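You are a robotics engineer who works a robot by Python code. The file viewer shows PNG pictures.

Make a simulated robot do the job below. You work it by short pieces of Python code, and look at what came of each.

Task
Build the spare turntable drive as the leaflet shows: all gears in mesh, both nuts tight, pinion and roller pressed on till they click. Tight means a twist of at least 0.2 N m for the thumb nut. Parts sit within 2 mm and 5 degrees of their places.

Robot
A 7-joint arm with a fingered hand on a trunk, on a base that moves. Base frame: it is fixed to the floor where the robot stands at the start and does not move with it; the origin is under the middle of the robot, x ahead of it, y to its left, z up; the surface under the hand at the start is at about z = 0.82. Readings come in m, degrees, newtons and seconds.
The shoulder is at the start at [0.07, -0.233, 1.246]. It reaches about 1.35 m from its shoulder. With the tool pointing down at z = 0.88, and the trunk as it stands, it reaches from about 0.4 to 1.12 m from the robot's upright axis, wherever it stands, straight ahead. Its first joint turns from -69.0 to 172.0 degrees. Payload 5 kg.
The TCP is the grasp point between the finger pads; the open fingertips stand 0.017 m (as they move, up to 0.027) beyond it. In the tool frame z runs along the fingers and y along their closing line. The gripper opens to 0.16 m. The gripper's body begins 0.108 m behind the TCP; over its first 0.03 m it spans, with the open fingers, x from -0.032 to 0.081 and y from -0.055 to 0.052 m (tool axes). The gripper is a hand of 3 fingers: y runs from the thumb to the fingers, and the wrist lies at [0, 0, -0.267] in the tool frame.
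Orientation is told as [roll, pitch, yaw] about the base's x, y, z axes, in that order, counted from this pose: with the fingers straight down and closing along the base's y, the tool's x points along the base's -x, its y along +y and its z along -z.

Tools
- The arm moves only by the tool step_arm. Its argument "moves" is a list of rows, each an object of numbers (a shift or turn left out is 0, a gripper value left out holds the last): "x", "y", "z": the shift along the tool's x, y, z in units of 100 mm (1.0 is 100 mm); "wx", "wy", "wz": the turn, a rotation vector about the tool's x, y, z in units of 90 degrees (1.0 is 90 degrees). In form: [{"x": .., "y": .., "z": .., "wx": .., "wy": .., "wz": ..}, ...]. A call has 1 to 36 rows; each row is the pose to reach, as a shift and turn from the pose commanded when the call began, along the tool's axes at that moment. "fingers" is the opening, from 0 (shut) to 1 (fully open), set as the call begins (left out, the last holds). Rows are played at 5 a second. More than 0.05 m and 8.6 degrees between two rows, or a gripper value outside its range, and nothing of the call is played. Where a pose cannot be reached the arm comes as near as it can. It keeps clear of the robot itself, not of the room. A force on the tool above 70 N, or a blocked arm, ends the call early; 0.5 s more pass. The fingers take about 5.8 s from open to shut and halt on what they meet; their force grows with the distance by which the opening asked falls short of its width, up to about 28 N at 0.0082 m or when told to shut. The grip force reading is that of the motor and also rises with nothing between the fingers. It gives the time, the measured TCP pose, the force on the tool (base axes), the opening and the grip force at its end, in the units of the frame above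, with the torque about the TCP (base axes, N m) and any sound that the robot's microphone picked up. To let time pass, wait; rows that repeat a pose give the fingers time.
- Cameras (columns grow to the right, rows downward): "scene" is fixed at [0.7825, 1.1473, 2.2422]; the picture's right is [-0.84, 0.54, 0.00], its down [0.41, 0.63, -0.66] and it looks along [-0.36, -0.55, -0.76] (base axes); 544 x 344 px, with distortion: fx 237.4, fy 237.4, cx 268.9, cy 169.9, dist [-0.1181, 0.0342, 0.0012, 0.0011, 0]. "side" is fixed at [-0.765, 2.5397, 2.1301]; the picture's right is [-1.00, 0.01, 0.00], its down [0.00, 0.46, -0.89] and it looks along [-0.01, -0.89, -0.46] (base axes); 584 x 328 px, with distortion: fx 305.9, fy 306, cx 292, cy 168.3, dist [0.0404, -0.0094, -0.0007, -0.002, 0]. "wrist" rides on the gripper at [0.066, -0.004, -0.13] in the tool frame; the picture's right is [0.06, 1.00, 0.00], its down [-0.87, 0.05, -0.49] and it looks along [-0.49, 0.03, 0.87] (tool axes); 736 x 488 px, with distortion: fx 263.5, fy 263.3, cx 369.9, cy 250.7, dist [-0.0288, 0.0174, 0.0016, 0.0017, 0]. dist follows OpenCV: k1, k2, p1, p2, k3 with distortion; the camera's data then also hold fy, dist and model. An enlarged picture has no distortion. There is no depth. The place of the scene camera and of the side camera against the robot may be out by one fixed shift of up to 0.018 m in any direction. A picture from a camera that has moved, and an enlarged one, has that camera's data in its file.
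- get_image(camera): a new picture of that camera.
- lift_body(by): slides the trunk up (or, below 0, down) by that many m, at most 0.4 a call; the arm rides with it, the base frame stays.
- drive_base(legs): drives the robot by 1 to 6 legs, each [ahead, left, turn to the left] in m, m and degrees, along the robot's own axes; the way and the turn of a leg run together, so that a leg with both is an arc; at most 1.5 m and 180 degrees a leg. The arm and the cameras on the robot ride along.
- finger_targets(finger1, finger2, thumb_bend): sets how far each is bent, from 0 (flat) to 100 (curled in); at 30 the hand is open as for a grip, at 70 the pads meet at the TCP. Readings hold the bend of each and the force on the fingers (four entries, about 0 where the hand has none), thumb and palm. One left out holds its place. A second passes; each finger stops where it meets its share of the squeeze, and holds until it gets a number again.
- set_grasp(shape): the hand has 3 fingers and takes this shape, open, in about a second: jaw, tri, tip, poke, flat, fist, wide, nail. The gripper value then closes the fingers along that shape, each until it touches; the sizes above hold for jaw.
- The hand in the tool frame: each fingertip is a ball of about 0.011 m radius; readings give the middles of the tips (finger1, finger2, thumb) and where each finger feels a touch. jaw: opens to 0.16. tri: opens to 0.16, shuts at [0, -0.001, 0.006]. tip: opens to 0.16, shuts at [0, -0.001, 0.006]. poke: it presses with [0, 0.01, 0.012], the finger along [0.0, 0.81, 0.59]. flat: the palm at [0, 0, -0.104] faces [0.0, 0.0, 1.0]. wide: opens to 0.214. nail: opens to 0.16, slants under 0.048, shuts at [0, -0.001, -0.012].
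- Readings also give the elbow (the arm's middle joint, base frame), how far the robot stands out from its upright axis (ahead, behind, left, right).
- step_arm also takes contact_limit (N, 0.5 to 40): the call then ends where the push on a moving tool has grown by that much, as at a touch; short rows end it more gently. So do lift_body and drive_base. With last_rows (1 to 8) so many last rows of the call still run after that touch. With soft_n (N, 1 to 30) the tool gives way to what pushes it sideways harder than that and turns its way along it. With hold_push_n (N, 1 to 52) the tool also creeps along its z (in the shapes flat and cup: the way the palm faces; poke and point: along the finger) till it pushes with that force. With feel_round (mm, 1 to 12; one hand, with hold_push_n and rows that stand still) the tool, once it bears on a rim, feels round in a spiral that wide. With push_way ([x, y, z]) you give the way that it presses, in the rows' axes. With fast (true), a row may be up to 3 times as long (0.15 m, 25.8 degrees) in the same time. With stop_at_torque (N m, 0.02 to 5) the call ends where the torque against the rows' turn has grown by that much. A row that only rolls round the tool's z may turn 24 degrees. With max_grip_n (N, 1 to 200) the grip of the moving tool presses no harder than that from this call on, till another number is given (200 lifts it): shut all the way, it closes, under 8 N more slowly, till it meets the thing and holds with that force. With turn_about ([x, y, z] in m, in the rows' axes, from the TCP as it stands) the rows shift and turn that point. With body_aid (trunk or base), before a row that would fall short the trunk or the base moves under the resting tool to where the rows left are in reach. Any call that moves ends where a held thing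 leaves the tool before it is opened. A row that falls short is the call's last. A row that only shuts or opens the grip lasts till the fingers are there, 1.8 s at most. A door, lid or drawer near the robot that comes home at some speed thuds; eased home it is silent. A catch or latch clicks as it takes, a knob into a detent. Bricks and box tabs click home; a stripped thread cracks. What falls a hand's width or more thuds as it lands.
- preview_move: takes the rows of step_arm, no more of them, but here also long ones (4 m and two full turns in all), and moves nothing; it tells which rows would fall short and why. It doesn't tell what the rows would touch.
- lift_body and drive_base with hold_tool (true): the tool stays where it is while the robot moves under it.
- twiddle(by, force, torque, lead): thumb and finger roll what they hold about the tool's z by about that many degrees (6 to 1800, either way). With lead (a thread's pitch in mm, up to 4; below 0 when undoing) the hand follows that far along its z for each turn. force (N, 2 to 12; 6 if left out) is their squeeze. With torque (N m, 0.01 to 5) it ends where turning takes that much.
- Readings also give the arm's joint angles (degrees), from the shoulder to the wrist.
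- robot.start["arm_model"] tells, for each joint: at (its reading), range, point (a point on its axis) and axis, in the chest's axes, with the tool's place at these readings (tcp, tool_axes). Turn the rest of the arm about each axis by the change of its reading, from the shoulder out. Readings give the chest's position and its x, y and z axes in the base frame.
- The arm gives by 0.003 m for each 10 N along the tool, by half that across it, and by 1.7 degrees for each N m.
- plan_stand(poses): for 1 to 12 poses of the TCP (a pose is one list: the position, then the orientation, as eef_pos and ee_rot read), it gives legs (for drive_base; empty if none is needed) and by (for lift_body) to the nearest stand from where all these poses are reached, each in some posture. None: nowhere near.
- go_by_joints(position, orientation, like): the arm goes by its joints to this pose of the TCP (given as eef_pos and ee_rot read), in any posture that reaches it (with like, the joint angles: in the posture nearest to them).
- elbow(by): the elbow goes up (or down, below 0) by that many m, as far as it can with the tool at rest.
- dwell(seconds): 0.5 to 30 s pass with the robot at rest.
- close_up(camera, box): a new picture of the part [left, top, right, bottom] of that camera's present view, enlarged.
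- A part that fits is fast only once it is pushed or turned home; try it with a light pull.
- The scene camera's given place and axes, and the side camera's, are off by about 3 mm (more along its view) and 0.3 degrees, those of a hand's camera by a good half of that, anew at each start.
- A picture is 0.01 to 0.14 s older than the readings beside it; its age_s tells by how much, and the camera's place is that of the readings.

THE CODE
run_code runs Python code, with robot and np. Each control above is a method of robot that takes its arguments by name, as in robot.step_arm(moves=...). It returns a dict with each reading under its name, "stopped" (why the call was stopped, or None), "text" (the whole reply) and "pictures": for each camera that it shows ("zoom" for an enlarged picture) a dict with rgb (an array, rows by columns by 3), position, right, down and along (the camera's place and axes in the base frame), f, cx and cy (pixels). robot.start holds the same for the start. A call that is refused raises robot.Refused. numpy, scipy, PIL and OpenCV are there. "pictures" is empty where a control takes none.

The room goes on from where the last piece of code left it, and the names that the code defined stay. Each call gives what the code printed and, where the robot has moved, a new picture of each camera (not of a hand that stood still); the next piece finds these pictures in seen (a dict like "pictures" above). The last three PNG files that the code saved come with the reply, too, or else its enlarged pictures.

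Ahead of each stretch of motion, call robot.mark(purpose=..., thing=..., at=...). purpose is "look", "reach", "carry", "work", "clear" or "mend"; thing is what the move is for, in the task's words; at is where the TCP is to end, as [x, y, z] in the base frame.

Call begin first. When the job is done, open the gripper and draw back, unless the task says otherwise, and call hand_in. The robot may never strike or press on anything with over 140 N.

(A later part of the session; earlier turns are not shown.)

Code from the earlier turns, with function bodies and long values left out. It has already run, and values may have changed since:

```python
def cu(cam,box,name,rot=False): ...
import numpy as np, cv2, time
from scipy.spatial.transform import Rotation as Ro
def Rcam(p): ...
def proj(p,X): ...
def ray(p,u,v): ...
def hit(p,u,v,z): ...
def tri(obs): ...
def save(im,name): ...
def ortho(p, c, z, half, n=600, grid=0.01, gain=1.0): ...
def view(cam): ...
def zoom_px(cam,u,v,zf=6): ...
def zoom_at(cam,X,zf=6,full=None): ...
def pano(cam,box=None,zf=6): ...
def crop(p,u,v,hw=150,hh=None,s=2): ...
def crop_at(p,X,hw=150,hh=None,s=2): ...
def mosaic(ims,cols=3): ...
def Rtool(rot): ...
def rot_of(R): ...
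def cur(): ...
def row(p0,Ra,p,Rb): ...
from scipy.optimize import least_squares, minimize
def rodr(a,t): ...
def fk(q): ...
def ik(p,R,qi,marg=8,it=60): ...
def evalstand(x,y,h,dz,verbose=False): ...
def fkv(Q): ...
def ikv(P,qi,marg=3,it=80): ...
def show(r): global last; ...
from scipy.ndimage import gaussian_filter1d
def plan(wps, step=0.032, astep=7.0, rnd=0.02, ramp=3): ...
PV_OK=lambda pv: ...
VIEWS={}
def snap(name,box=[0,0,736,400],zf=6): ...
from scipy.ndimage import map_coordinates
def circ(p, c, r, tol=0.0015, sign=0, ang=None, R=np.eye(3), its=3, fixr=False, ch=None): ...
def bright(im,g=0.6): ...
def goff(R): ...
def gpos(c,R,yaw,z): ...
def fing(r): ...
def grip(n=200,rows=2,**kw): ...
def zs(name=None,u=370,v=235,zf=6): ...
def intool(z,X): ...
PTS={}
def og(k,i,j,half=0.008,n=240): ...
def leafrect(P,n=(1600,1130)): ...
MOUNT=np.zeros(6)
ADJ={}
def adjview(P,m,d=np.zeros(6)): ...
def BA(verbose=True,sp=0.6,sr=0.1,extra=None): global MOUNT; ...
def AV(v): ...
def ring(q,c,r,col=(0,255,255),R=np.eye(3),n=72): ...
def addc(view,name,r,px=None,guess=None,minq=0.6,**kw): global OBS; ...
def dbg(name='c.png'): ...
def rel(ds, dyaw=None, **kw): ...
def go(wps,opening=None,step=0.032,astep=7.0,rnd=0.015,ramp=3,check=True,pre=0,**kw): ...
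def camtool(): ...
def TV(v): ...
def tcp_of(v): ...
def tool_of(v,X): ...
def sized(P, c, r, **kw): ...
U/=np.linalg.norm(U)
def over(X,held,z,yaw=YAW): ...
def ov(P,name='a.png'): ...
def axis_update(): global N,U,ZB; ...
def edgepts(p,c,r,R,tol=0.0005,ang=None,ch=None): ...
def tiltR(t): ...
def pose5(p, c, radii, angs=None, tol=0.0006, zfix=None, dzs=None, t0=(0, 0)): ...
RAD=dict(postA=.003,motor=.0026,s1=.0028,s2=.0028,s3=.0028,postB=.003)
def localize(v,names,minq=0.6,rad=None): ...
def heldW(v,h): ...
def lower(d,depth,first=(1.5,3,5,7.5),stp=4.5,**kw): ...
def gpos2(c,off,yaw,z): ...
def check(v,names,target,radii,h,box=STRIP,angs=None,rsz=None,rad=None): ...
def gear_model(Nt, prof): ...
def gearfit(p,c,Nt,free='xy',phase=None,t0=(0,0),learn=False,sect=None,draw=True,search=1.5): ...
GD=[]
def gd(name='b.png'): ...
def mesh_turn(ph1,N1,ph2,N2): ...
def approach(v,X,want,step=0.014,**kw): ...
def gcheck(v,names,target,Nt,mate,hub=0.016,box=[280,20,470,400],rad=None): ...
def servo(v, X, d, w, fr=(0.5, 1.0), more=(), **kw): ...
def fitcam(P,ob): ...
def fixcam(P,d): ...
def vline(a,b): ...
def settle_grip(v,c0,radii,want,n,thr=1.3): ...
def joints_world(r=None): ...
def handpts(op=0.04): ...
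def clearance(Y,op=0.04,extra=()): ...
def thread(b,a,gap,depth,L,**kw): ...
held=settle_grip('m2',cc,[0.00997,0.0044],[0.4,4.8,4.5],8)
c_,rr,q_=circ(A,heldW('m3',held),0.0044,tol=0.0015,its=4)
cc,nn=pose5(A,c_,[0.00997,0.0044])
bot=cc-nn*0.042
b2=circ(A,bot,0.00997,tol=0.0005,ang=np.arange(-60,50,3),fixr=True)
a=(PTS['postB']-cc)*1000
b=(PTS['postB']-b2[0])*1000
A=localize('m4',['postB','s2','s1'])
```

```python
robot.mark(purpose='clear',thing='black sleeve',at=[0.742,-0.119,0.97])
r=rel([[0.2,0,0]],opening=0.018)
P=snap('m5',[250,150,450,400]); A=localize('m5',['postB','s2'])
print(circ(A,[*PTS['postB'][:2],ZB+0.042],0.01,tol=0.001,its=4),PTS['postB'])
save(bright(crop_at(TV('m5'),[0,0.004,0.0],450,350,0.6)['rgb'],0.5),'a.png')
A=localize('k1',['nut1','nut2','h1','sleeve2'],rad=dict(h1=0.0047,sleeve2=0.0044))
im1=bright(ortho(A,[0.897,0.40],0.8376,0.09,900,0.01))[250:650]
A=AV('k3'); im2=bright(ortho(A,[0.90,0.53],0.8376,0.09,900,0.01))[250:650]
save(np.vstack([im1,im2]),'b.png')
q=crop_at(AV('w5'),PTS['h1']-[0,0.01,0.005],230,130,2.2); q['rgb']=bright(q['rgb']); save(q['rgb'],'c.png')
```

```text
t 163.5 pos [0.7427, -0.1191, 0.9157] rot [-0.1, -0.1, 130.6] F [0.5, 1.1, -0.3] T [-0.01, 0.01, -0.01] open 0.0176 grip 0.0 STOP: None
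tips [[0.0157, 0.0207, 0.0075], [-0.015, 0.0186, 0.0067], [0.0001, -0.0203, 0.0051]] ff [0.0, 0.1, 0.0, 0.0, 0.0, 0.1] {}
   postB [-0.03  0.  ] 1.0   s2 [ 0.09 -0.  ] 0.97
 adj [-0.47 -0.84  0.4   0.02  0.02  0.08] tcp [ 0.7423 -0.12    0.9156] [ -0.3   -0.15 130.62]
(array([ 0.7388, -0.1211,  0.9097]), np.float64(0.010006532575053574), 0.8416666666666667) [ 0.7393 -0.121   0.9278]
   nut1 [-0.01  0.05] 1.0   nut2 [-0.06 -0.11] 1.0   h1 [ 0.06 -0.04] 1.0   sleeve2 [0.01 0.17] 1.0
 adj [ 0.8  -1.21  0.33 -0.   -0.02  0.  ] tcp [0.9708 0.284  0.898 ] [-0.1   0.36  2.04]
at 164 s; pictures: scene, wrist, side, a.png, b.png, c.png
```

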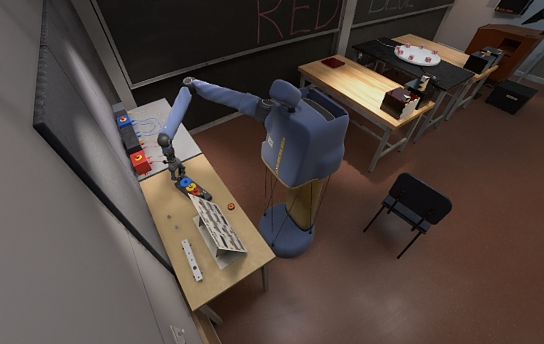

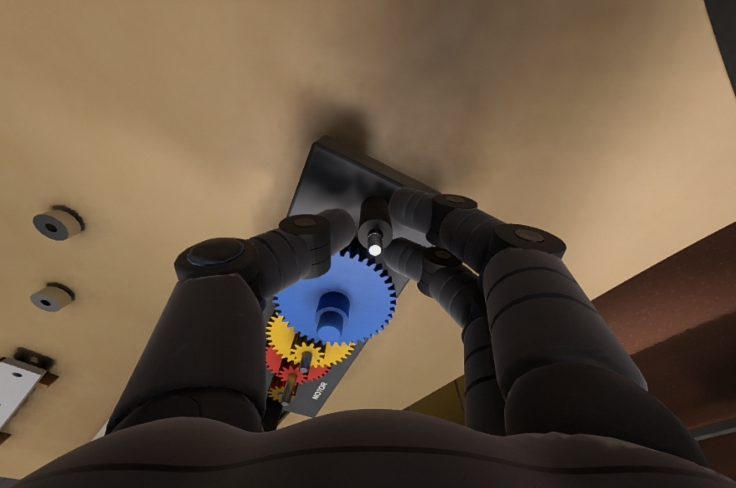

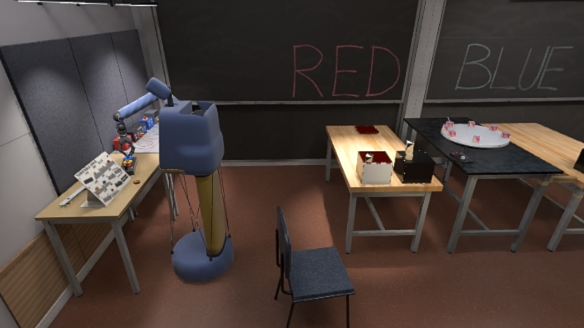

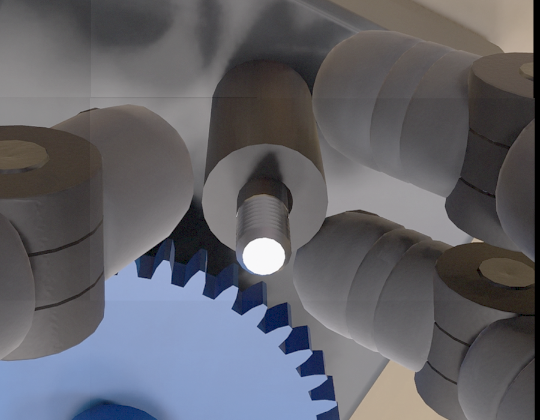

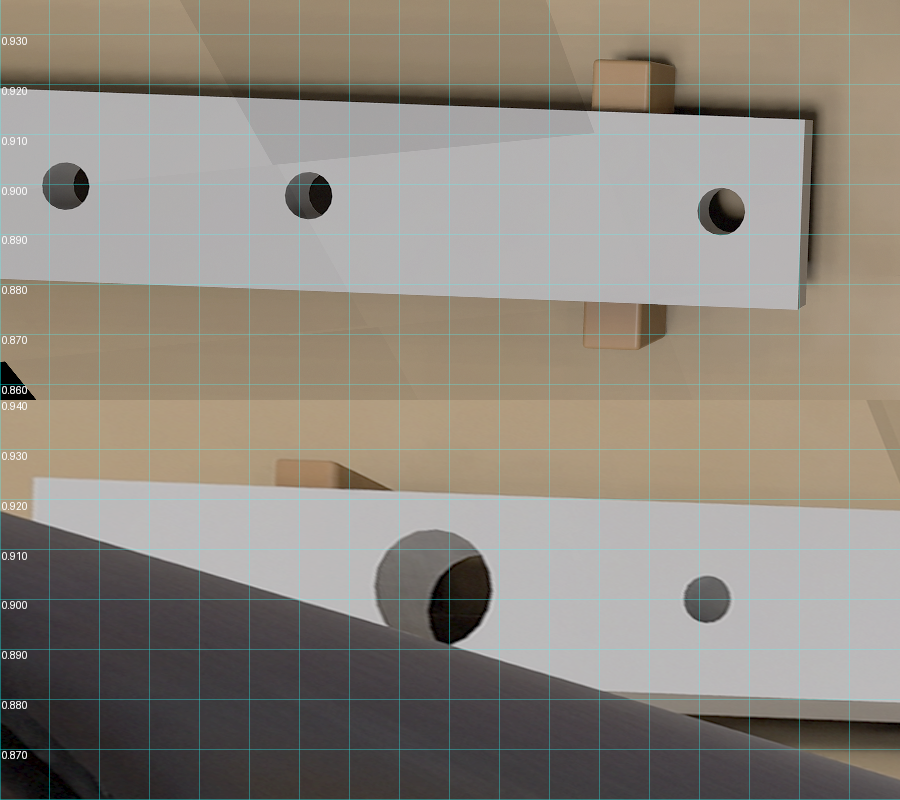

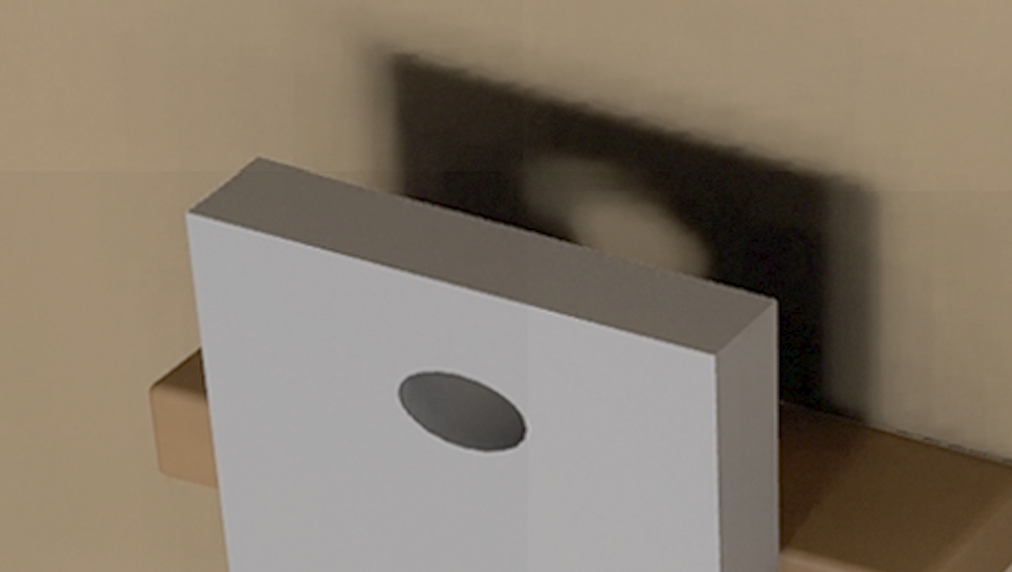

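```python
A=AV('k1')
H=[circ(A,g,0.0047,tol=0.001)[0] for g in ([0.8946,0.3456,0.8376],[0.8978,0.4282,0.8376],[0.8997,0.4768,0.8376])]
bu=(H[2]-H[0])/np.linalg.norm(H[2]-H[0]); print(H,[np.linalg.norm(h-H[0]) for h in H],np.degrees(np.arctan2(bu[1],bu[0])))
for th in (0.005,0.006,0.007): print(th,circ(A,H[1]-[0,0,th],0.0047,tol=0.001,ang=np.arange(45,125,3),fixr=True)[0]-H[1])
yb=np.degrees(np.arctan2(bu[1],bu[0])); gc=H[0]+bu*0.123
g=gpos2(gc,(0.0004,0.001),yb,0.8425)
p,_=cur()
wps=[([p[0],p[1],0.97],None),([0.875,0.08,0.97],100),([g[0],g[1]-0.06,0.93],yb),([g[0],g[1],0.905],yb),([g[0],g[1],0.875],yb)]
rows,Y=plan(wps,step=0.036,ramp=4); assert clearance(Y,0.058)>0.015
robot.mark(purpose='reach',thing='bridge plate',at=g.tolist())
r=rel([[0,0,6],[0,0,16],[0,0,28]])
wps[0]=([p[0]+0.004,p[1]+0.004,0.972],None)
r=go(wps,step=0.036,ramp=4,opening=0.056)
P=snap('p1',[250,0,490,410]); save(bright(cv2.resize(P['rgb'],None,fx=0.4,fy=0.4,interpolation=cv2.INTER_AREA)),'a.png')
```

```text
[array([0.8947, 0.3457, 0.8376]), array([0.8979, 0.4283, 0.8376]), array([0.8998, 0.4769, 0.8376])] [np.float64(0.0), np.float64(0.0826633496578576), np.float64(0.13134359844400575)] 87.78064413427697
0.005 [ 0.0001 -0.0008 -0.005 ]
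0.006 [ 0.    -0.    -0.006]
0.007 [-0.      0.0007 -0.007 ]
leaflet clearance (np.float64(0.07), 12, array([ 0.   ,  0.03 , -0.13 ,  0.036])) wall 0.035
t 164.6 pos [0.7425, -0.1185, 0.9426] rot [-0.2, -0.1, 130.6] F [0.2, -0.3, 0.3] T [0.01, -0.01, 0.0] open 0.0185 grip 0.1 STOP: None
tips [[0.0157, 0.0207, 0.0075], [-0.015, 0.0186, 0.0067], [0.0, -0.0206, 0.0052]] ff [0.0, 0.0, 0.0, 0.0, 0.1, 0.1] {}
t 169.6 pos [0.8972, 0.4703, 0.8744] rot [0.0, -0.1, 88.3] F [-1.0, 0.4, -0.3] T [0.03, 0.01, -0.02] open 0.0551 grip 0.1 STOP: None
tips [[0.0146, 0.038, 0.0068], [-0.0154, 0.0384, 0.0068], [0.0001, -0.0393, 0.005]] ff [0.0, 0.0, 0.1, 0.0, 0.0, 0.1] {}
at 170 s; pictures: scene, wrist, side, a.png
```

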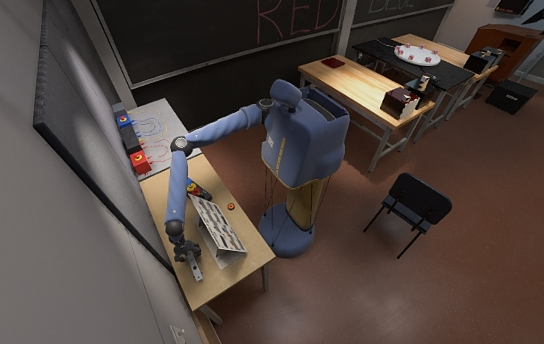

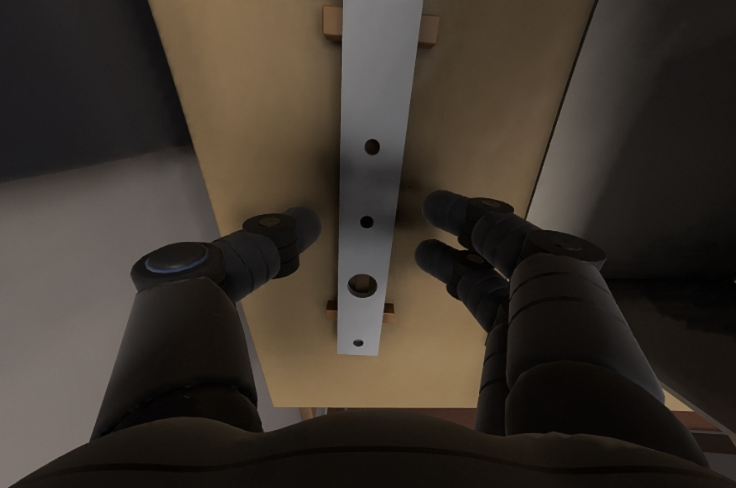

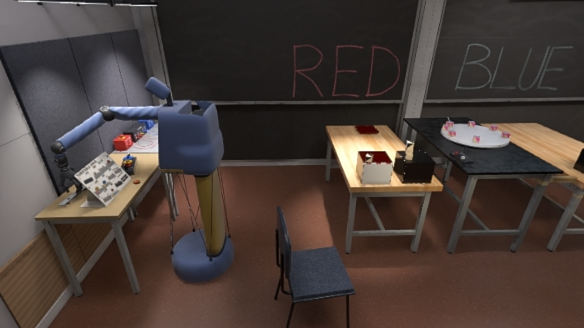

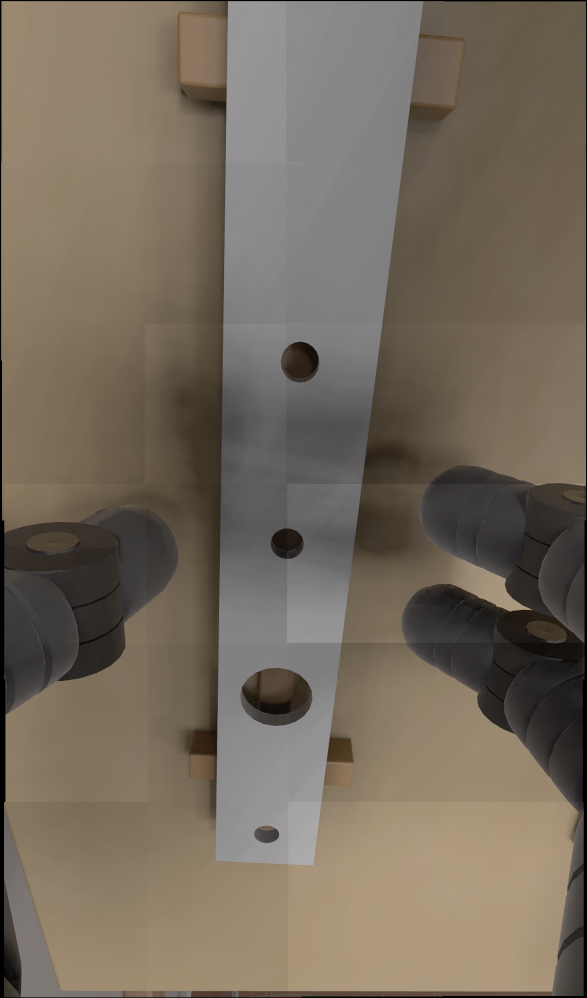

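```python
BS=np.array([0,82.7,131.4,186.1,250.4])/1000; BR=np.array([4.7,4.7,4.7,11.7,4.7])/1000; BW=0.019
def bridgefit(A,o,R,holes=(1,2,3,4),tol=0.003,draw=True,learn=False):
    # o: first hole on the top face, R: columns along, across, up
    global BW
    o=np.array(o,float); cam=A['position']
    def mk(x): 
        Q=Ro.from_rotvec(x[3:6],degrees=True).as_matrix()@R; return o+R[:,0]*0.125+x[:3]/1000-Q[:,0]*0.125,Q
    for it in range(3):
        ob=[]
        for i in holes:
            offs=[(0,0)] if it else [(a,b) for a in np.arange(-tol,tol+1e-6,0.0015) for b in np.arange(-tol,tol+1e-6,0.0015)]
            c,rr,q=max([circ(A,o+R@[BS[i]+a,b,0],BR[i],tol=0.001 if it==0 else 0.0006,sign=1,R=R,fixr=True) for a,b in offs],key=lambda t:t[2])
            if q>0.55: ob.append((i,proj(A,c),q))
        E=[]
        if it:
            ss=np.arange(0.03,0.26,0.004); w=np.linspace(-0.0012,0.0012,61)/it; 
            for sg in (-1,1):
                X=o+ss[:,None,None]*R[:,0]+(sg*(BW+w))[None,:,None]*R[:,1]; uv=proj(A,X.reshape(-1,3))
                v=map_coordinates(A['rgb'][:,:,2],[uv[:,1],uv[:,0]],order=1,output=float).reshape(len(ss),-1); g=np.abs(gaussian_filter1d(v,3,axis=1,order=1,mode='nearest')); k=g[:,3:-3].argmax(1)+3
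                E.append((sg,X[np.arange(len(ss)),k]-cam))
        def res(x):
            oo,Q=mk(x); out=[x[:3]/20,x[3:6]/np.array([1,1,10]) if it==0 else x[3:6]/10]+[(proj(A,oo+Q[:,0]*BS[i])-uv)/0.3 for i,uv,q in ob]
            for sg,e in E:
                Y=cam+e*(((oo-cam)@Q[:,2])/(e@Q[:,2]))[:,None]; d=((Y-oo)@Q[:,1]*sg-BW)*1000/0.08; out.append(np.sign(d)*np.sqrt(np.log1p(d*d)))
            return np.concatenate(out)
        f=least_squares(res,np.zeros(6)); o,R=mk(f.x)
    print('bridge',(o*1000).round(2),'roll,pitch,yaw',Ro.from_matrix(R).as_euler('xyz',degrees=True).round(2),[(i,round(q,2)) for i,_,q in ob],'px',(f.fun[6:6+2*len(ob)]*0.3).round(1),'edge',np.median(f.fun[6+2*len(ob):]).round(2))
    if draw:
        Q=crop_at(A,o+R[:,0]*0.14,450,900,0.5); Q['rgb']=bright(Q['rgb'])
        for s,rr in zip(BS,BR): ring(Q,o+R[:,0]*s,rr,R=R,n=24)
        GD.append(Q['rgb'])
    return o,R
A=AV('p1'); bo,bR=bridgefit(A,H[0],Ro.from_euler('z',yb,degrees=True).as_matrix())
gc=bo+bR[:,0]*0.123; print(tool_of('p1',gc),rot_of(tcp_of('p1')[1])); gd()
print([round(((PTS[k]-PTS['postA'])@U)*1000,2) for k in ('s1','s2','s3','postB')])
```

```text
bridge [894.74 344.37 837.27] roll,pitch,yaw [ 0.26  0.1  87.8 ] [(1, 1.0), (2, 1.0), (3, 0.91), (4, 1.0)] px [-0.  -0.6 -0.1  0.3 -0.2  0.7 -0.1 -0. ] edge 0.24
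[ 0.0016 -0.0015  0.0365] [-0.0309 -0.1595 88.2771]
[np.float64(82.84), np.float64(131.65), np.float64(186.35), np.float64(250.83)]
at 170 s; pictures: b.png
```

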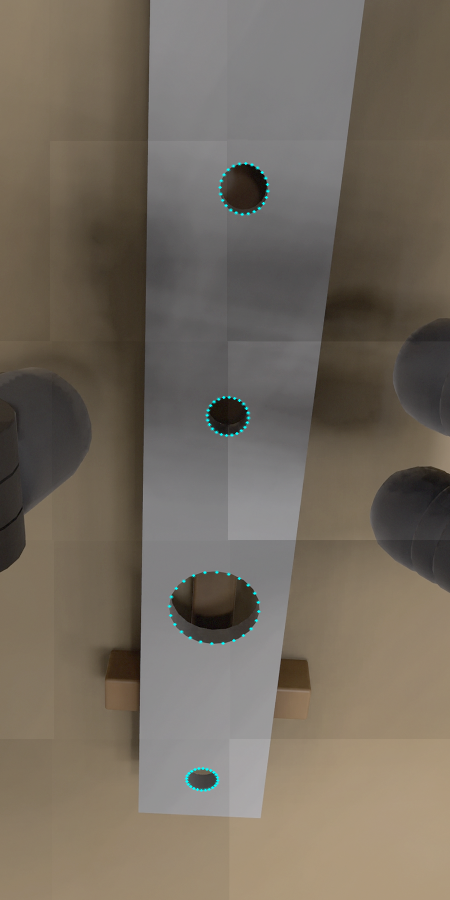

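```python
BS*=1.0015; BR*=1.0015; BW*=1.0015
r=approach('p1',gc,[0.5,0.8,4.6],step=0.015)
assert 'leant' not in r['text']
PB=[290,90,450,410]
P=snap('p2',PB); bo,bR=bridgefit(AV('p2'),bo,bR,draw=False); gc=bo+bR[:,0]*0.123; tt=tool_of('p2',gc); print(tt)
d=tcp_of('p2')[1]@(tt-np.array([0.5,0.8,4.6])/1000)*1000; print('residual',d)
r=rel([d*0.7]*9,opening=0.0,max_grip_n=16) if np.linalg.norm(d)>1.6 or abs(d[2])>0.9 else grip(16,6)
P=snap('p3',PB); bo,bR=bridgefit(AV('p3'),bo,bR); gc=bo+bR[:,0]*0.123; print(tool_of('p3',gc)); gd()
```

```text
shift [  2.309   -1.036  -31.8577]
t 171.0 pos [0.8997, 0.4687, 0.8423] rot [0.0, -0.1, 88.3] F [-0.4, -0.9, -0.2] T [0.01, -0.02, -0.02] open 0.0551 grip 0.1 STOP: None
tips [[0.0146, 0.038, 0.0068], [-0.0154, 0.0384, 0.0068], [0.0001, -0.0393, 0.005]] ff [0.1, 0.0, 0.0, 0.0, 0.1, 0.1] {}
bridge [894.06 344.16 838.44] roll,pitch,yaw [ 0.66  0.05 87.75] [(1, 1.0), (2, 1.0), (3, 0.83), (4, 1.0)] px [ 0.  -0.7 -0.4  0.5 -0.3  0.7 -0.1 -0.1] edge 0.28
[0.0006 0.0011 0.0044]
residual [-0.2892 -0.0637  0.1964]
t 173.3 pos [0.9, 0.4685, 0.8426] rot [0.0, -0.1, 88.3] F [-0.1, -0.5, 0.3] T [0.04, 0.01, 0.0] open 0.0337 grip 15.6 STOP: None
tips [[0.0147, 0.0261, 0.0057], [-0.0144, 0.0267, 0.0052], [0.0003, -0.0288, 0.0048]] ff [7.0, 6.4, 0.1, 0.0, 13.6, 0.1] {'mean force': [0.01, -0.01, 0.14], 'touch': [[0.0149, 0.0174, 0.006], [-0.0149, 0.018, 0.0065], [-0.0004, -0.0205, 0.005]]}
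bridge [896.72 344.16 838.45] roll,pitch,yaw [ 0.34  0.05 88.26] [(1, 1.0), (2, 1.0), (3, 0.88), (4, 0.99)] px [ 0.  -0.7 -0.2  0.5 -0.2  0.7 -0.1 -0.1] edge 0.3
[ 0.0003 -0.0002  0.0047]
at 173 s; pictures: scene, wrist, side, b.png
```

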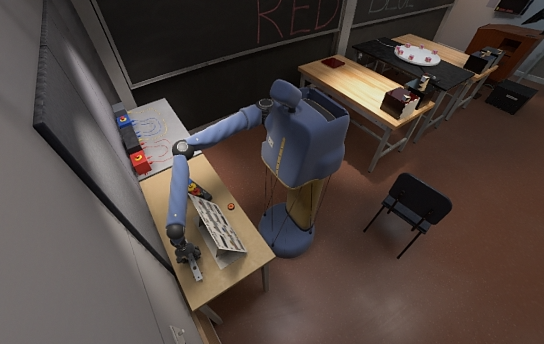

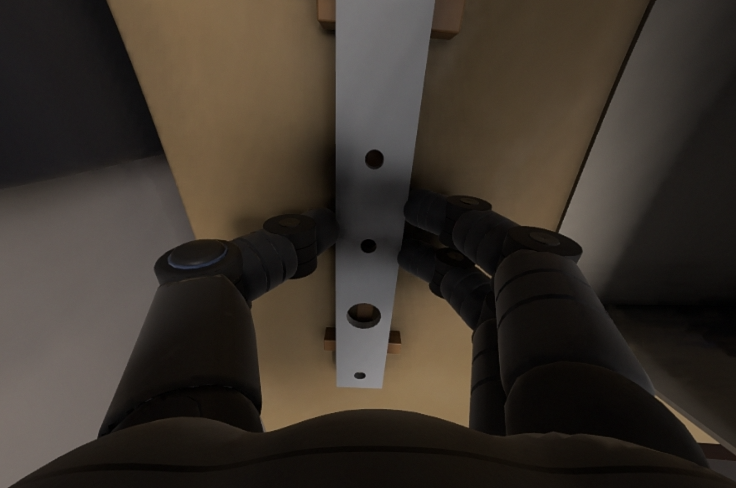

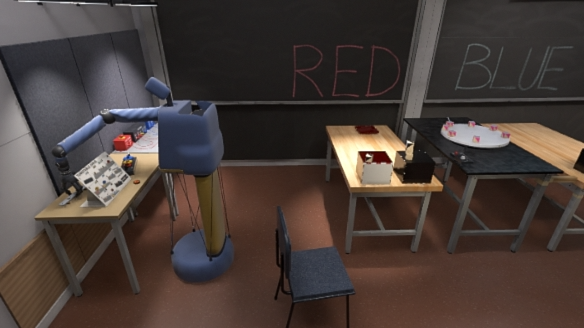

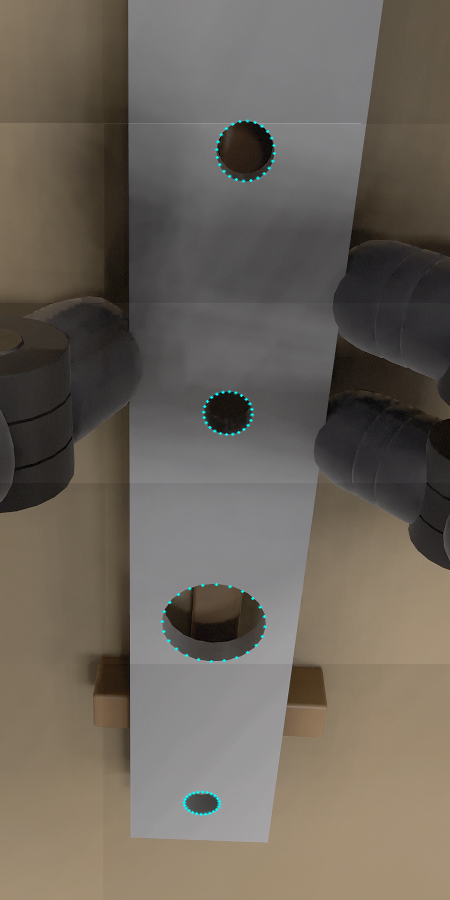

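```python
thU=np.degrees(np.arctan2(U[1],U[0])); t=PTS['postA']+U*0.123; t[2]=0.953
robot.mark(purpose='carry',thing='bridge plate',at=[t[0],t[1],0.921])
def bridge_in_tool(v,o,R): p_,R_=tcp_of(v); return R_.T@(o-p_),R_.T@R
def bridge_world(v): p_,R_=tcp_of(v); return p_+R_@BT[0],R_@BT[1]
BT=bridge_in_tool('p3',bo,bR)
r=rel([[0,0,3],[0,0,10],[0,0,20]])
P=snap('p4',PB); bo,bR=bridgefit(AV('p4'),*bridge_world('p4')); BT=bridge_in_tool('p4',bo,bR); print(tool_of('p4',bo+bR[:,0]*0.123)); gd()
wps=[([0.897,0.45,0.91],88),([0.875,0.17,0.975],80),([0.82,0.02,0.99],10),([t[0]+0.01,t[1]-0.002,0.985],thU),(t,thU)]
rows,Y=plan(wps,ramp=4,astep=7.5); print(len(rows)); clearance(Y,0.04,[[x,0,0.008,0.022] for x in np.linspace(-0.135,0.13,10)]); print(robot.preview_move(moves=rows[:36])['text'])
```

```text
t 174.4 pos [0.899, 0.4678, 0.8613] rot [0.0, -0.2, 88.3] F [-0.3, -0.3, -1.2] T [0.02, 0.0, 0.0] open 0.0337 grip 16.2 STOP: None
tips [[0.0154, 0.0272, 0.0055], [-0.0144, 0.0267, 0.0052], [0.0003, -0.0288, 0.0048]] ff [7.0, 6.5, 0.0, 0.1, 13.5, 0.0] {'touch': [[0.0153, 0.0178, 0.007], [-0.0153, 0.0176, 0.0067], [0.0001, -0.0196, 0.0056]]}
bridge [897.09 344.97 857.91] roll,pitch,yaw [ 0.15  0.1  88.29] [(1, 1.0), (2, 1.0), (3, 0.88), (4, 0.93)] px [ 0.  -0.7 -0.3  0.5 -0.3  0.7 -0.1 -0.1] edge 0.44
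[ 0.0003 -0.0002  0.0047]
35
leaflet clearance (np.float64(0.044), 34, array([0.13 , 0.   , 0.008, 0.022])) wall 0.042
every row is in reach
fingertips at the last pose, as now bent (base frame): [[0.72, 0.024, 0.95], [0.729, -0.004, 0.95], [0.671, -0.007, 0.951]]
at 174 s; pictures: scene, wrist, side, b.png
```

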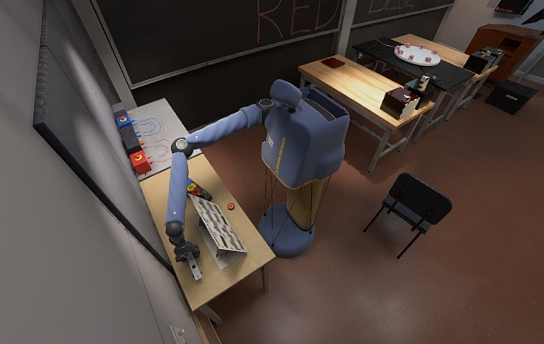

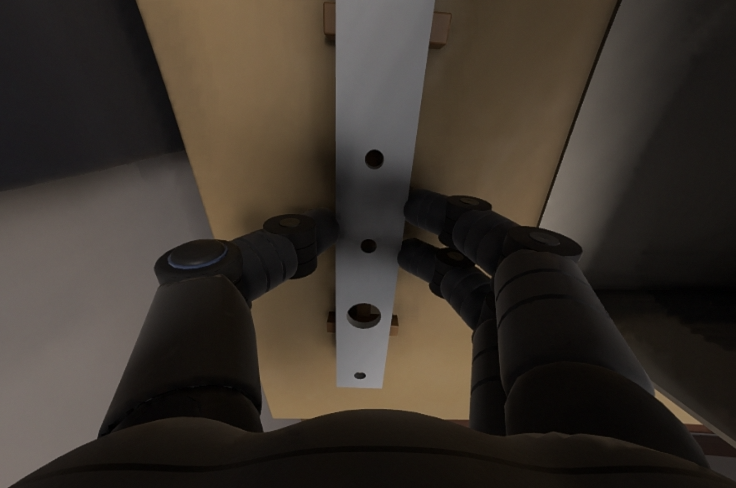

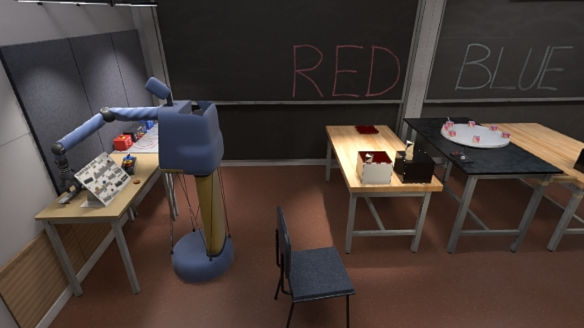

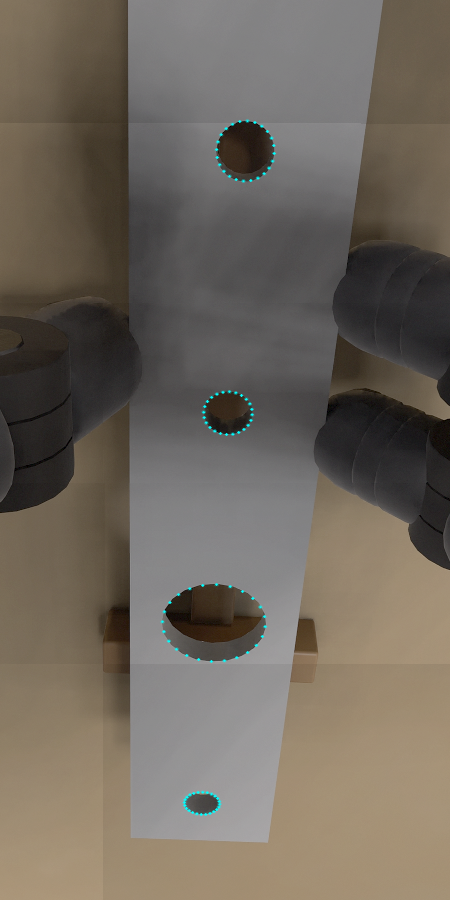

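```python
r=go(wps,ramp=4,astep=7.5); print(r['joint angles'])
P=snap('p5',[0,0,736,410]); ov(P)
bo,bR=bridgefit(AV('p5'),*bridge_world('p5'),draw=False); print(tool_of('p5',bo+bR[:,0]*0.123))
```

```text
t 181.7 pos [0.6983, 0.002, 0.9572] rot [-0.3, -0.2, -71.5] F [0.1, -0.7, -2.4] T [0.03, 0.01, 0.0] open 0.0335 grip 15.8 STOP: None
tips [[0.0154, 0.0272, 0.0055], [-0.0144, 0.0267, 0.0052], [0.0003, -0.0288, 0.0048]] ff [7.1, 6.5, 0.0, 0.0, 13.6, 0.0] {'touch': [[0.0152, 0.0185, 0.0055], [-0.0154, 0.0177, 0.0054], [0.0002, -0.019, 0.0053]]}
[107.5, 51.2, -120.5, 117.1, -70.7, 1.9, 134.6]
bridge [659.2  118.05 952.28] roll,pitch,yaw [  0.01  -0.05 -71.43] [(1, 0.93), (2, 1.0), (3, 0.88), (4, 0.97)] px [-0.2 -0.7 -0.2  0.6  0.1  0.4 -0.2  0. ] edge 0.26
[ 0.0003 -0.0002  0.0047]
at 182 s; pictures: scene, wrist, side, a.png
```

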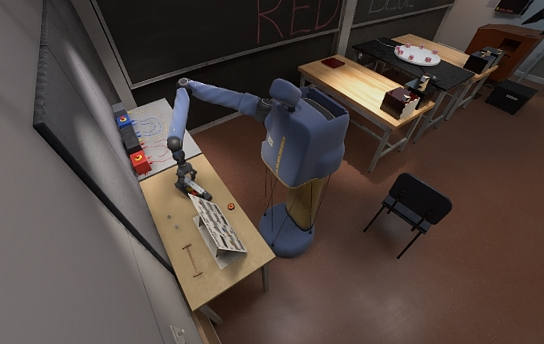

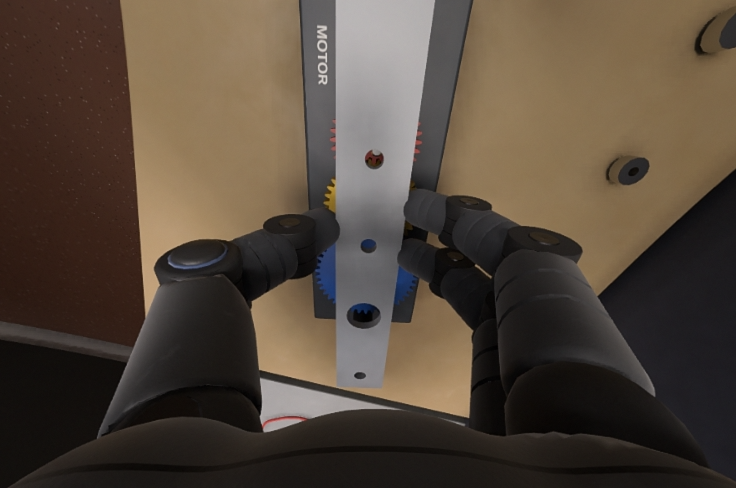

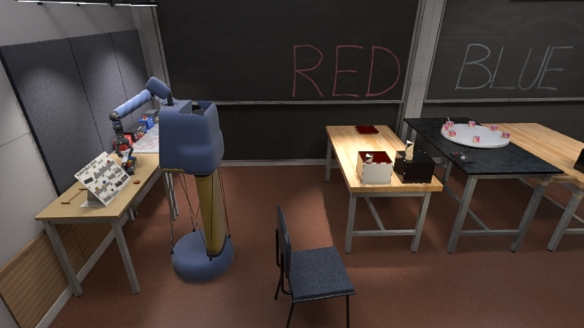

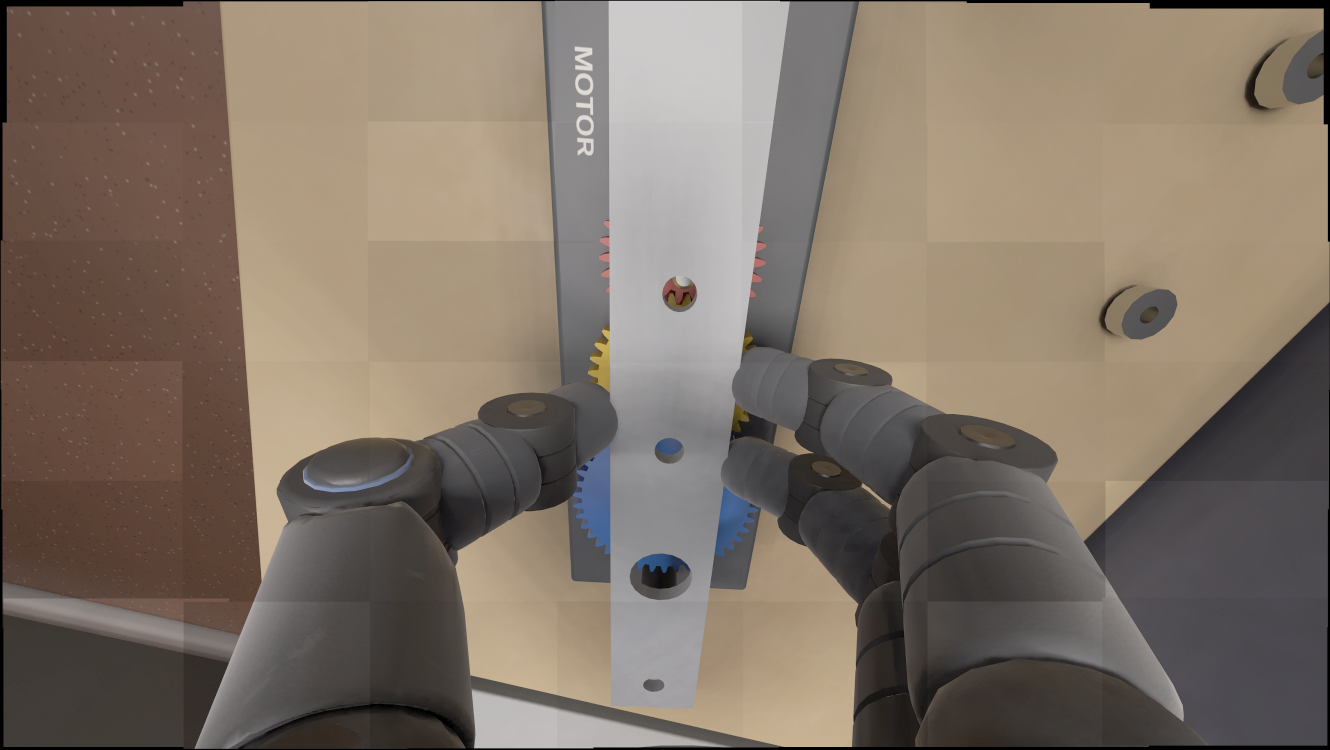

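```python
def tmatch(Aref,Ab,X,half=0.0065,marg=0.004,res=0.0001):
    n=int(round(2*half/res))+1; m=int(round(marg/res))
    T=cv2.cvtColor(ortho(Aref,X,X[2],half,n,0),cv2.COLOR_RGB2GRAY); I=cv2.cvtColor(ortho(Ab,X,X[2],half+marg,n+2*m,0),cv2.COLOR_RGB2GRAY)
    M=cv2.matchTemplate(cv2.GaussianBlur(I,(0,0),1.5),cv2.GaussianBlur(T,(0,0),1.5),cv2.TM_CCOEFF_NORMED); _,mx,_,(i,j)=cv2.minMaxLoc(M)
    if not(0<i<2*m and 0<j<2*m): return np.array(X),0
    di=0.5*(M[j,i-1]-M[j,i+1])/(M[j,i-1]-2*M[j,i]+M[j,i+1]); dj=0.5*(M[j-1,i]-M[j+1,i])/(M[j-1,i]-2*M[j,i]+M[j+1,i])
    return np.array(X)-np.array([j+dj-m,i+di-m,0])*res,mx
AK=localize('k3',['s1','motor','nut1','nut2','h1'],rad=dict(h1=0.0047))
TX=[]
for px in ((764,297),(768,268),(772,239)):
    X=hit(AK,px[0]/.3,px[1]/.3,ZB); o=[(AK,*proj(AK,X))]
    for v in ('g2','w1','h7'):
        Y_,mx=tmatch(AK,AV(v),X); print(v,((Y_-X)*1000).round(2),round(mx,2),end=' ')
        if mx>0.85: o.append((AV(v),*proj(AV(v),Y_)))
    X2,e=tri(o); print(X2,e); TX.append((X,X2))
def locb(v,use=('nut1',)):
    P=VIEWS[v]; ADJ.setdefault(v,np.zeros(6))
    for it in range(2):
        A=AV(v); ob=[]
        for X,X2 in TX:
            Y_,mx=tmatch(AK,A,X)
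            if mx>0.85: ob.append((X2,proj(A,Y_),0.7))
        for k in use:
            c,rr,q=max([circ(A,PTS[k]+np.array([a,b,0])/1000,RAD[k],tol=0.0007,fixr=True,its=2) for a in (-2,-1,0,1,2) for b in (-2,-1,0,1,2)],key=lambda t:t[2])
            if q>0.45: ob.append((PTS[k],proj(A,c),1.0))
        if it: 
            c,_,_=gearfit(A,[*PTS['s3'][:2],ZB+0.0341],42,draw=False,search=1); ob.append((np.array([*PTS['s3'][:2],ZB+0.0341]),proj(A,c),2.0))
        f=least_squares(lambda d:np.r_[d/np.array([.9,.9,.9,.07,.07,.07]),np.concatenate([(proj(adjview(P,MOUNT,d),X)-uv)/s for X,uv,s in ob])],ADJ[v]); ADJ[v]=f.x
    print('adj',f.x.round(2),f.fun[6:].round(1)); return AV(v)
def bcheck(v,use=('nut1',)):
    global bo,bR
    A=locb(v,use); bo,bR=bridgefit(A,*bridge_world(v),tol=0.0015)
    for s,k in zip(BS,('postA','s1','s2','s3','postB')): print(k,((PTS[k]-(bo+bR@[s,0,-0.006]))*1000).round(2))
    mid=bo+bR@[0.1254,0,-0.006]; return mid,((PTS['postA']+PTS['postB'])/2-mid)*1000,Ro.from_matrix(Ro.from_euler('z',thU,degrees=True).as_matrix()@bR.T).as_rotvec(degrees=True)
mid,d,w=bcheck('p5'); print(d,w); GD.clear()
q=crop_at(AV('p5'),PTS['s1'],100,100,2.5); q['rgb']=bright(q['rgb']); ring(q,PTS['s1'],0.0028,n=36); save(q['rgb'],'a.png')
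```

```text
s1 [-0.03 -0.  ] 1.0   motor [ 0.03 -0.03] 1.0   nut1 [0.02 0.03] 1.0   nut2 [ 0.01 -0.02] 0.99   h1 [-0.    0.04] 0.97
 adj [ 0.33  0.85 -0.96 -0.01  0.05 -0.02] tcp [0.6626 0.1205 0.9785] [ -0.21  -0.18 108.09]
g2 [-0.2   0.13  0.  ] 0.99 w1 [-0.06 -0.1   0.  ] 0.99 h7 [-0.18  0.09  0.  ] 1.0 [0.6284 0.0856 0.8679] [np.float64(0.1), np.float64(0.06), np.float64(0.02), np.float64(0.03)]
g2 [-0.19  0.1   0.  ] 1.0 w1 [-0.06 -0.14  0.  ] 0.99 h7 [-0.18  0.07  0.  ] 1.0 [0.6327 0.0731 0.8679] [np.float64(0.1), np.float64(0.05), np.float64(0.03), np.float64(0.03)]
g2 [-0.18  0.08  0.  ] 1.0 w1 [-0.07 -0.15  0.  ] 0.99 h7 [-0.17  0.07  0.  ] 0.99 [0.6368 0.0612 0.8679] [np.float64(0.1), np.float64(0.05), np.float64(0.04), np.float64(0.02)]
gear 42 [718.93 -59.88 901.83] tilt [-0. -0.] phase 7.74 in 145 / 336 
adj [-0.91 -1.09 -0.1  -0.02  0.    0.04] [-0.   0.5 -0.1  0.  -0.2 -0.4  0.2 -0.   0.3 -0.2]
bridge [658.24 116.9  952.16] roll,pitch,yaw [ -0.    -0.06 -71.39] [(1, 0.93), (2, 1.0), (3, 0.88), (4, 0.97)] px [-0.2 -0.7 -0.2  0.6  0.1  0.4 -0.2  0. ] edge 0.26
postA [  2.16   0.21 -18.43]
s1 [  1.77   0.06 -26.62]
s2 [  1.57  -0.04 -26.56]
s3 [  1.3   -0.05 -30.62]
postB [  1.03  -0.22 -18.69]
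[  1.5914   0.0043 -18.5616] [ 0.0621  0.0188 -0.2755]
at 182 s; pictures: a.png
```

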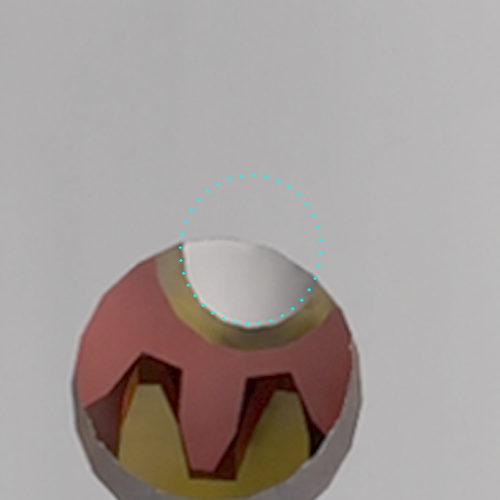

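```python
r=servo('p5',mid,[1.2,0,-15],[0,0,-0.25],fr=(0.25,0.55,0.85,1))
P=snap('p6',[280,0,736,410]); mid,d,w=bcheck('p6',('nut1','s1')); print(d,w); gd()
```

```text
t 182.8 pos [0.6999, 0.0017, 0.9426] rot [-0.3, -0.1, -72.1] F [-0.5, -0.1, -2.9] T [-0.02, 0.03, 0.01] open 0.0335 grip 16.1 STOP: None
tips [[0.0154, 0.0272, 0.0055], [-0.0144, 0.0267, 0.0052], [0.0003, -0.0288, 0.0048]] ff [7.1, 6.6, 0.0, 0.0, 13.6, 0.1] {'touch': [[0.0153, 0.0177, 0.0055], [-0.0148, 0.018, 0.0059], [-0.0005, -0.0204, 0.0051]]}
gear 42 [718.78 -59.66 901.83] tilt [-0. -0.] phase 7.76 in 153 / 336 
adj [-1.4  -1.96  1.24 -0.06 -0.09 -0.04] [ 0.1  0.3  0.   0.2 -0.  -0.3  0.3  0.6 -0.7 -0.6  0.6  0.5]
bridge [661.53 117.51 937.92] roll,pitch,yaw [ -0.     0.08 -71.85] [(1, 0.87), (2, 0.99), (3, 0.86), (4, 0.99)] px [-0.1 -0.6 -0.1  0.2 -0.1  0.8 -0.2 -0.1] edge 0.29
postA [-1.13 -0.42 -4.19]
s1 [ -0.89  -0.35 -12.17]
s2 [ -0.71  -0.34 -11.98]
s3 [ -0.57  -0.2  -15.9 ]
postB [-0.35 -0.22 -3.81]
[-0.7428 -0.3061 -3.9971] [-0.0747 -0.0282  0.1849]
at 183 s; pictures: scene, wrist, side, b.png
```

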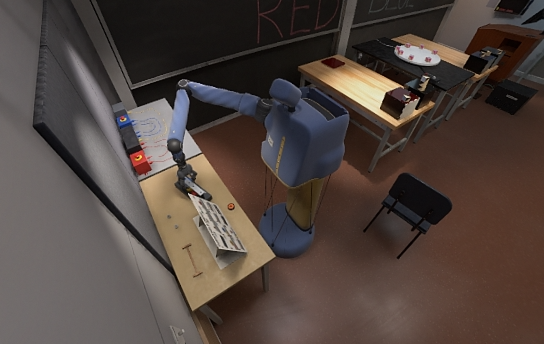

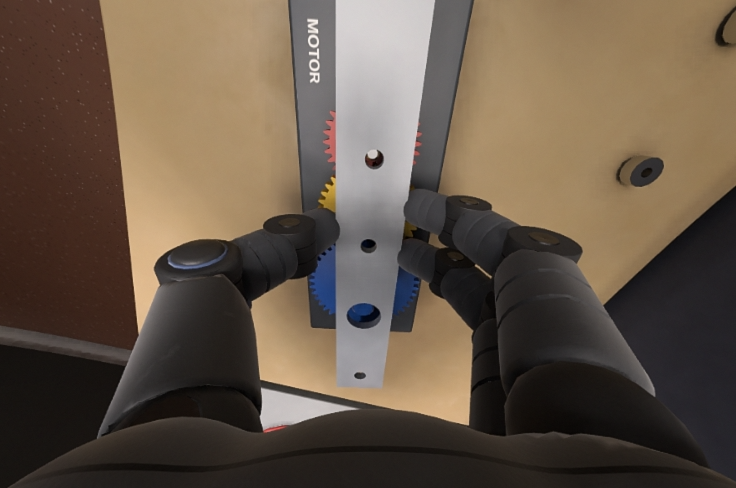

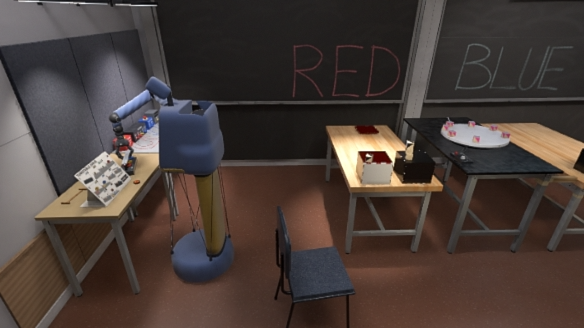

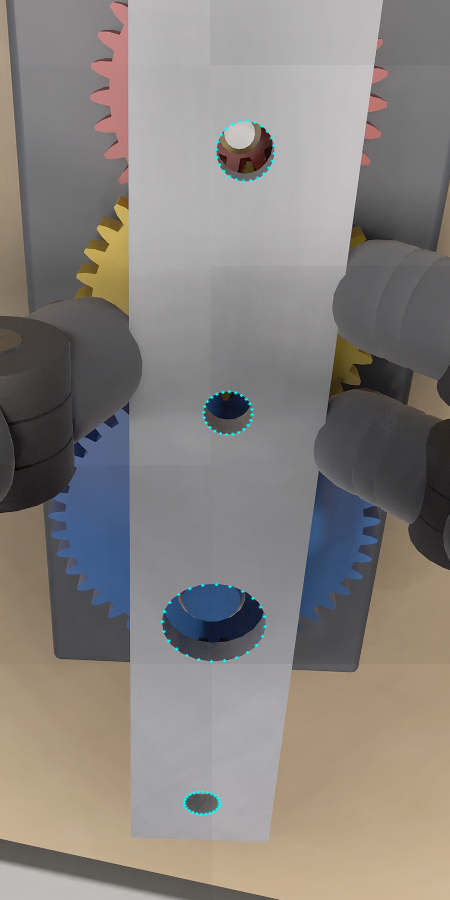

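```python
zz=[1.5,3,4.5,6,8,10,12,13.5,15,17,19,21,22.1]
r=rel([[-0.6,-0.25,-z] for z in zz],dyaw=[0.1]*len(zz),contact_limit=6)
P=snap('p7',[280,0,736,410]); mid,d,w=bcheck('p7',('nut1','s1','s2')); print(d,w); gd()
```

```text
t 185.6 pos [0.7001, 0.0021, 0.9193] rot [-0.2, -0.1, -72.1] F [2.9, -0.2, 1.1] T [-0.02, -0.02, -0.01] open 0.0335 grip 15.8 STOP: None
tips [[0.0154, 0.0272, 0.0055], [-0.0144, 0.0267, 0.0052], [-0.0004, -0.0274, 0.0048]] ff [8.1, 7.4, 0.0, 0.1, 13.6, 0.1] {'touch': [[0.0148, 0.0193, 0.0058], [-0.0147, 0.0187, 0.0058], [-0.0001, -0.019, 0.0053]]}
gear 42 [718.74 -59.68 901.83] tilt [-0. -0.] phase 7.73 in 191 / 336 
adj [-0.51 -1.82  0.88 -0.05 -0.09  0.01] [ 0.  -0.   0.1  0.4  0.1 -0.1  0.2  0.2 -0.5 -0.6 -0.4  0.2  0.9  0.5]
bridge [659.65 116.9  916.05] roll,pitch,yaw [ -0.02   0.03 -71.65] [(1, 0.84), (2, 0.68), (3, 0.61), (4, 0.62)] px [-0.3 -0.8  0.2  0.5 -0.4  1.  -0.1 -0.2] edge 0.44
postA [ 0.75  0.2  17.68]
s1 [0.72 0.18 9.62]
s2 [0.73 0.14 9.77]
s3 [0.69 0.21 5.79]
postB [ 0.7   0.13 17.83]
[ 0.721   0.177  17.7559] [-0.0185 -0.0309 -0.0168]
at 186 s; pictures: scene, wrist, side, b.png
```

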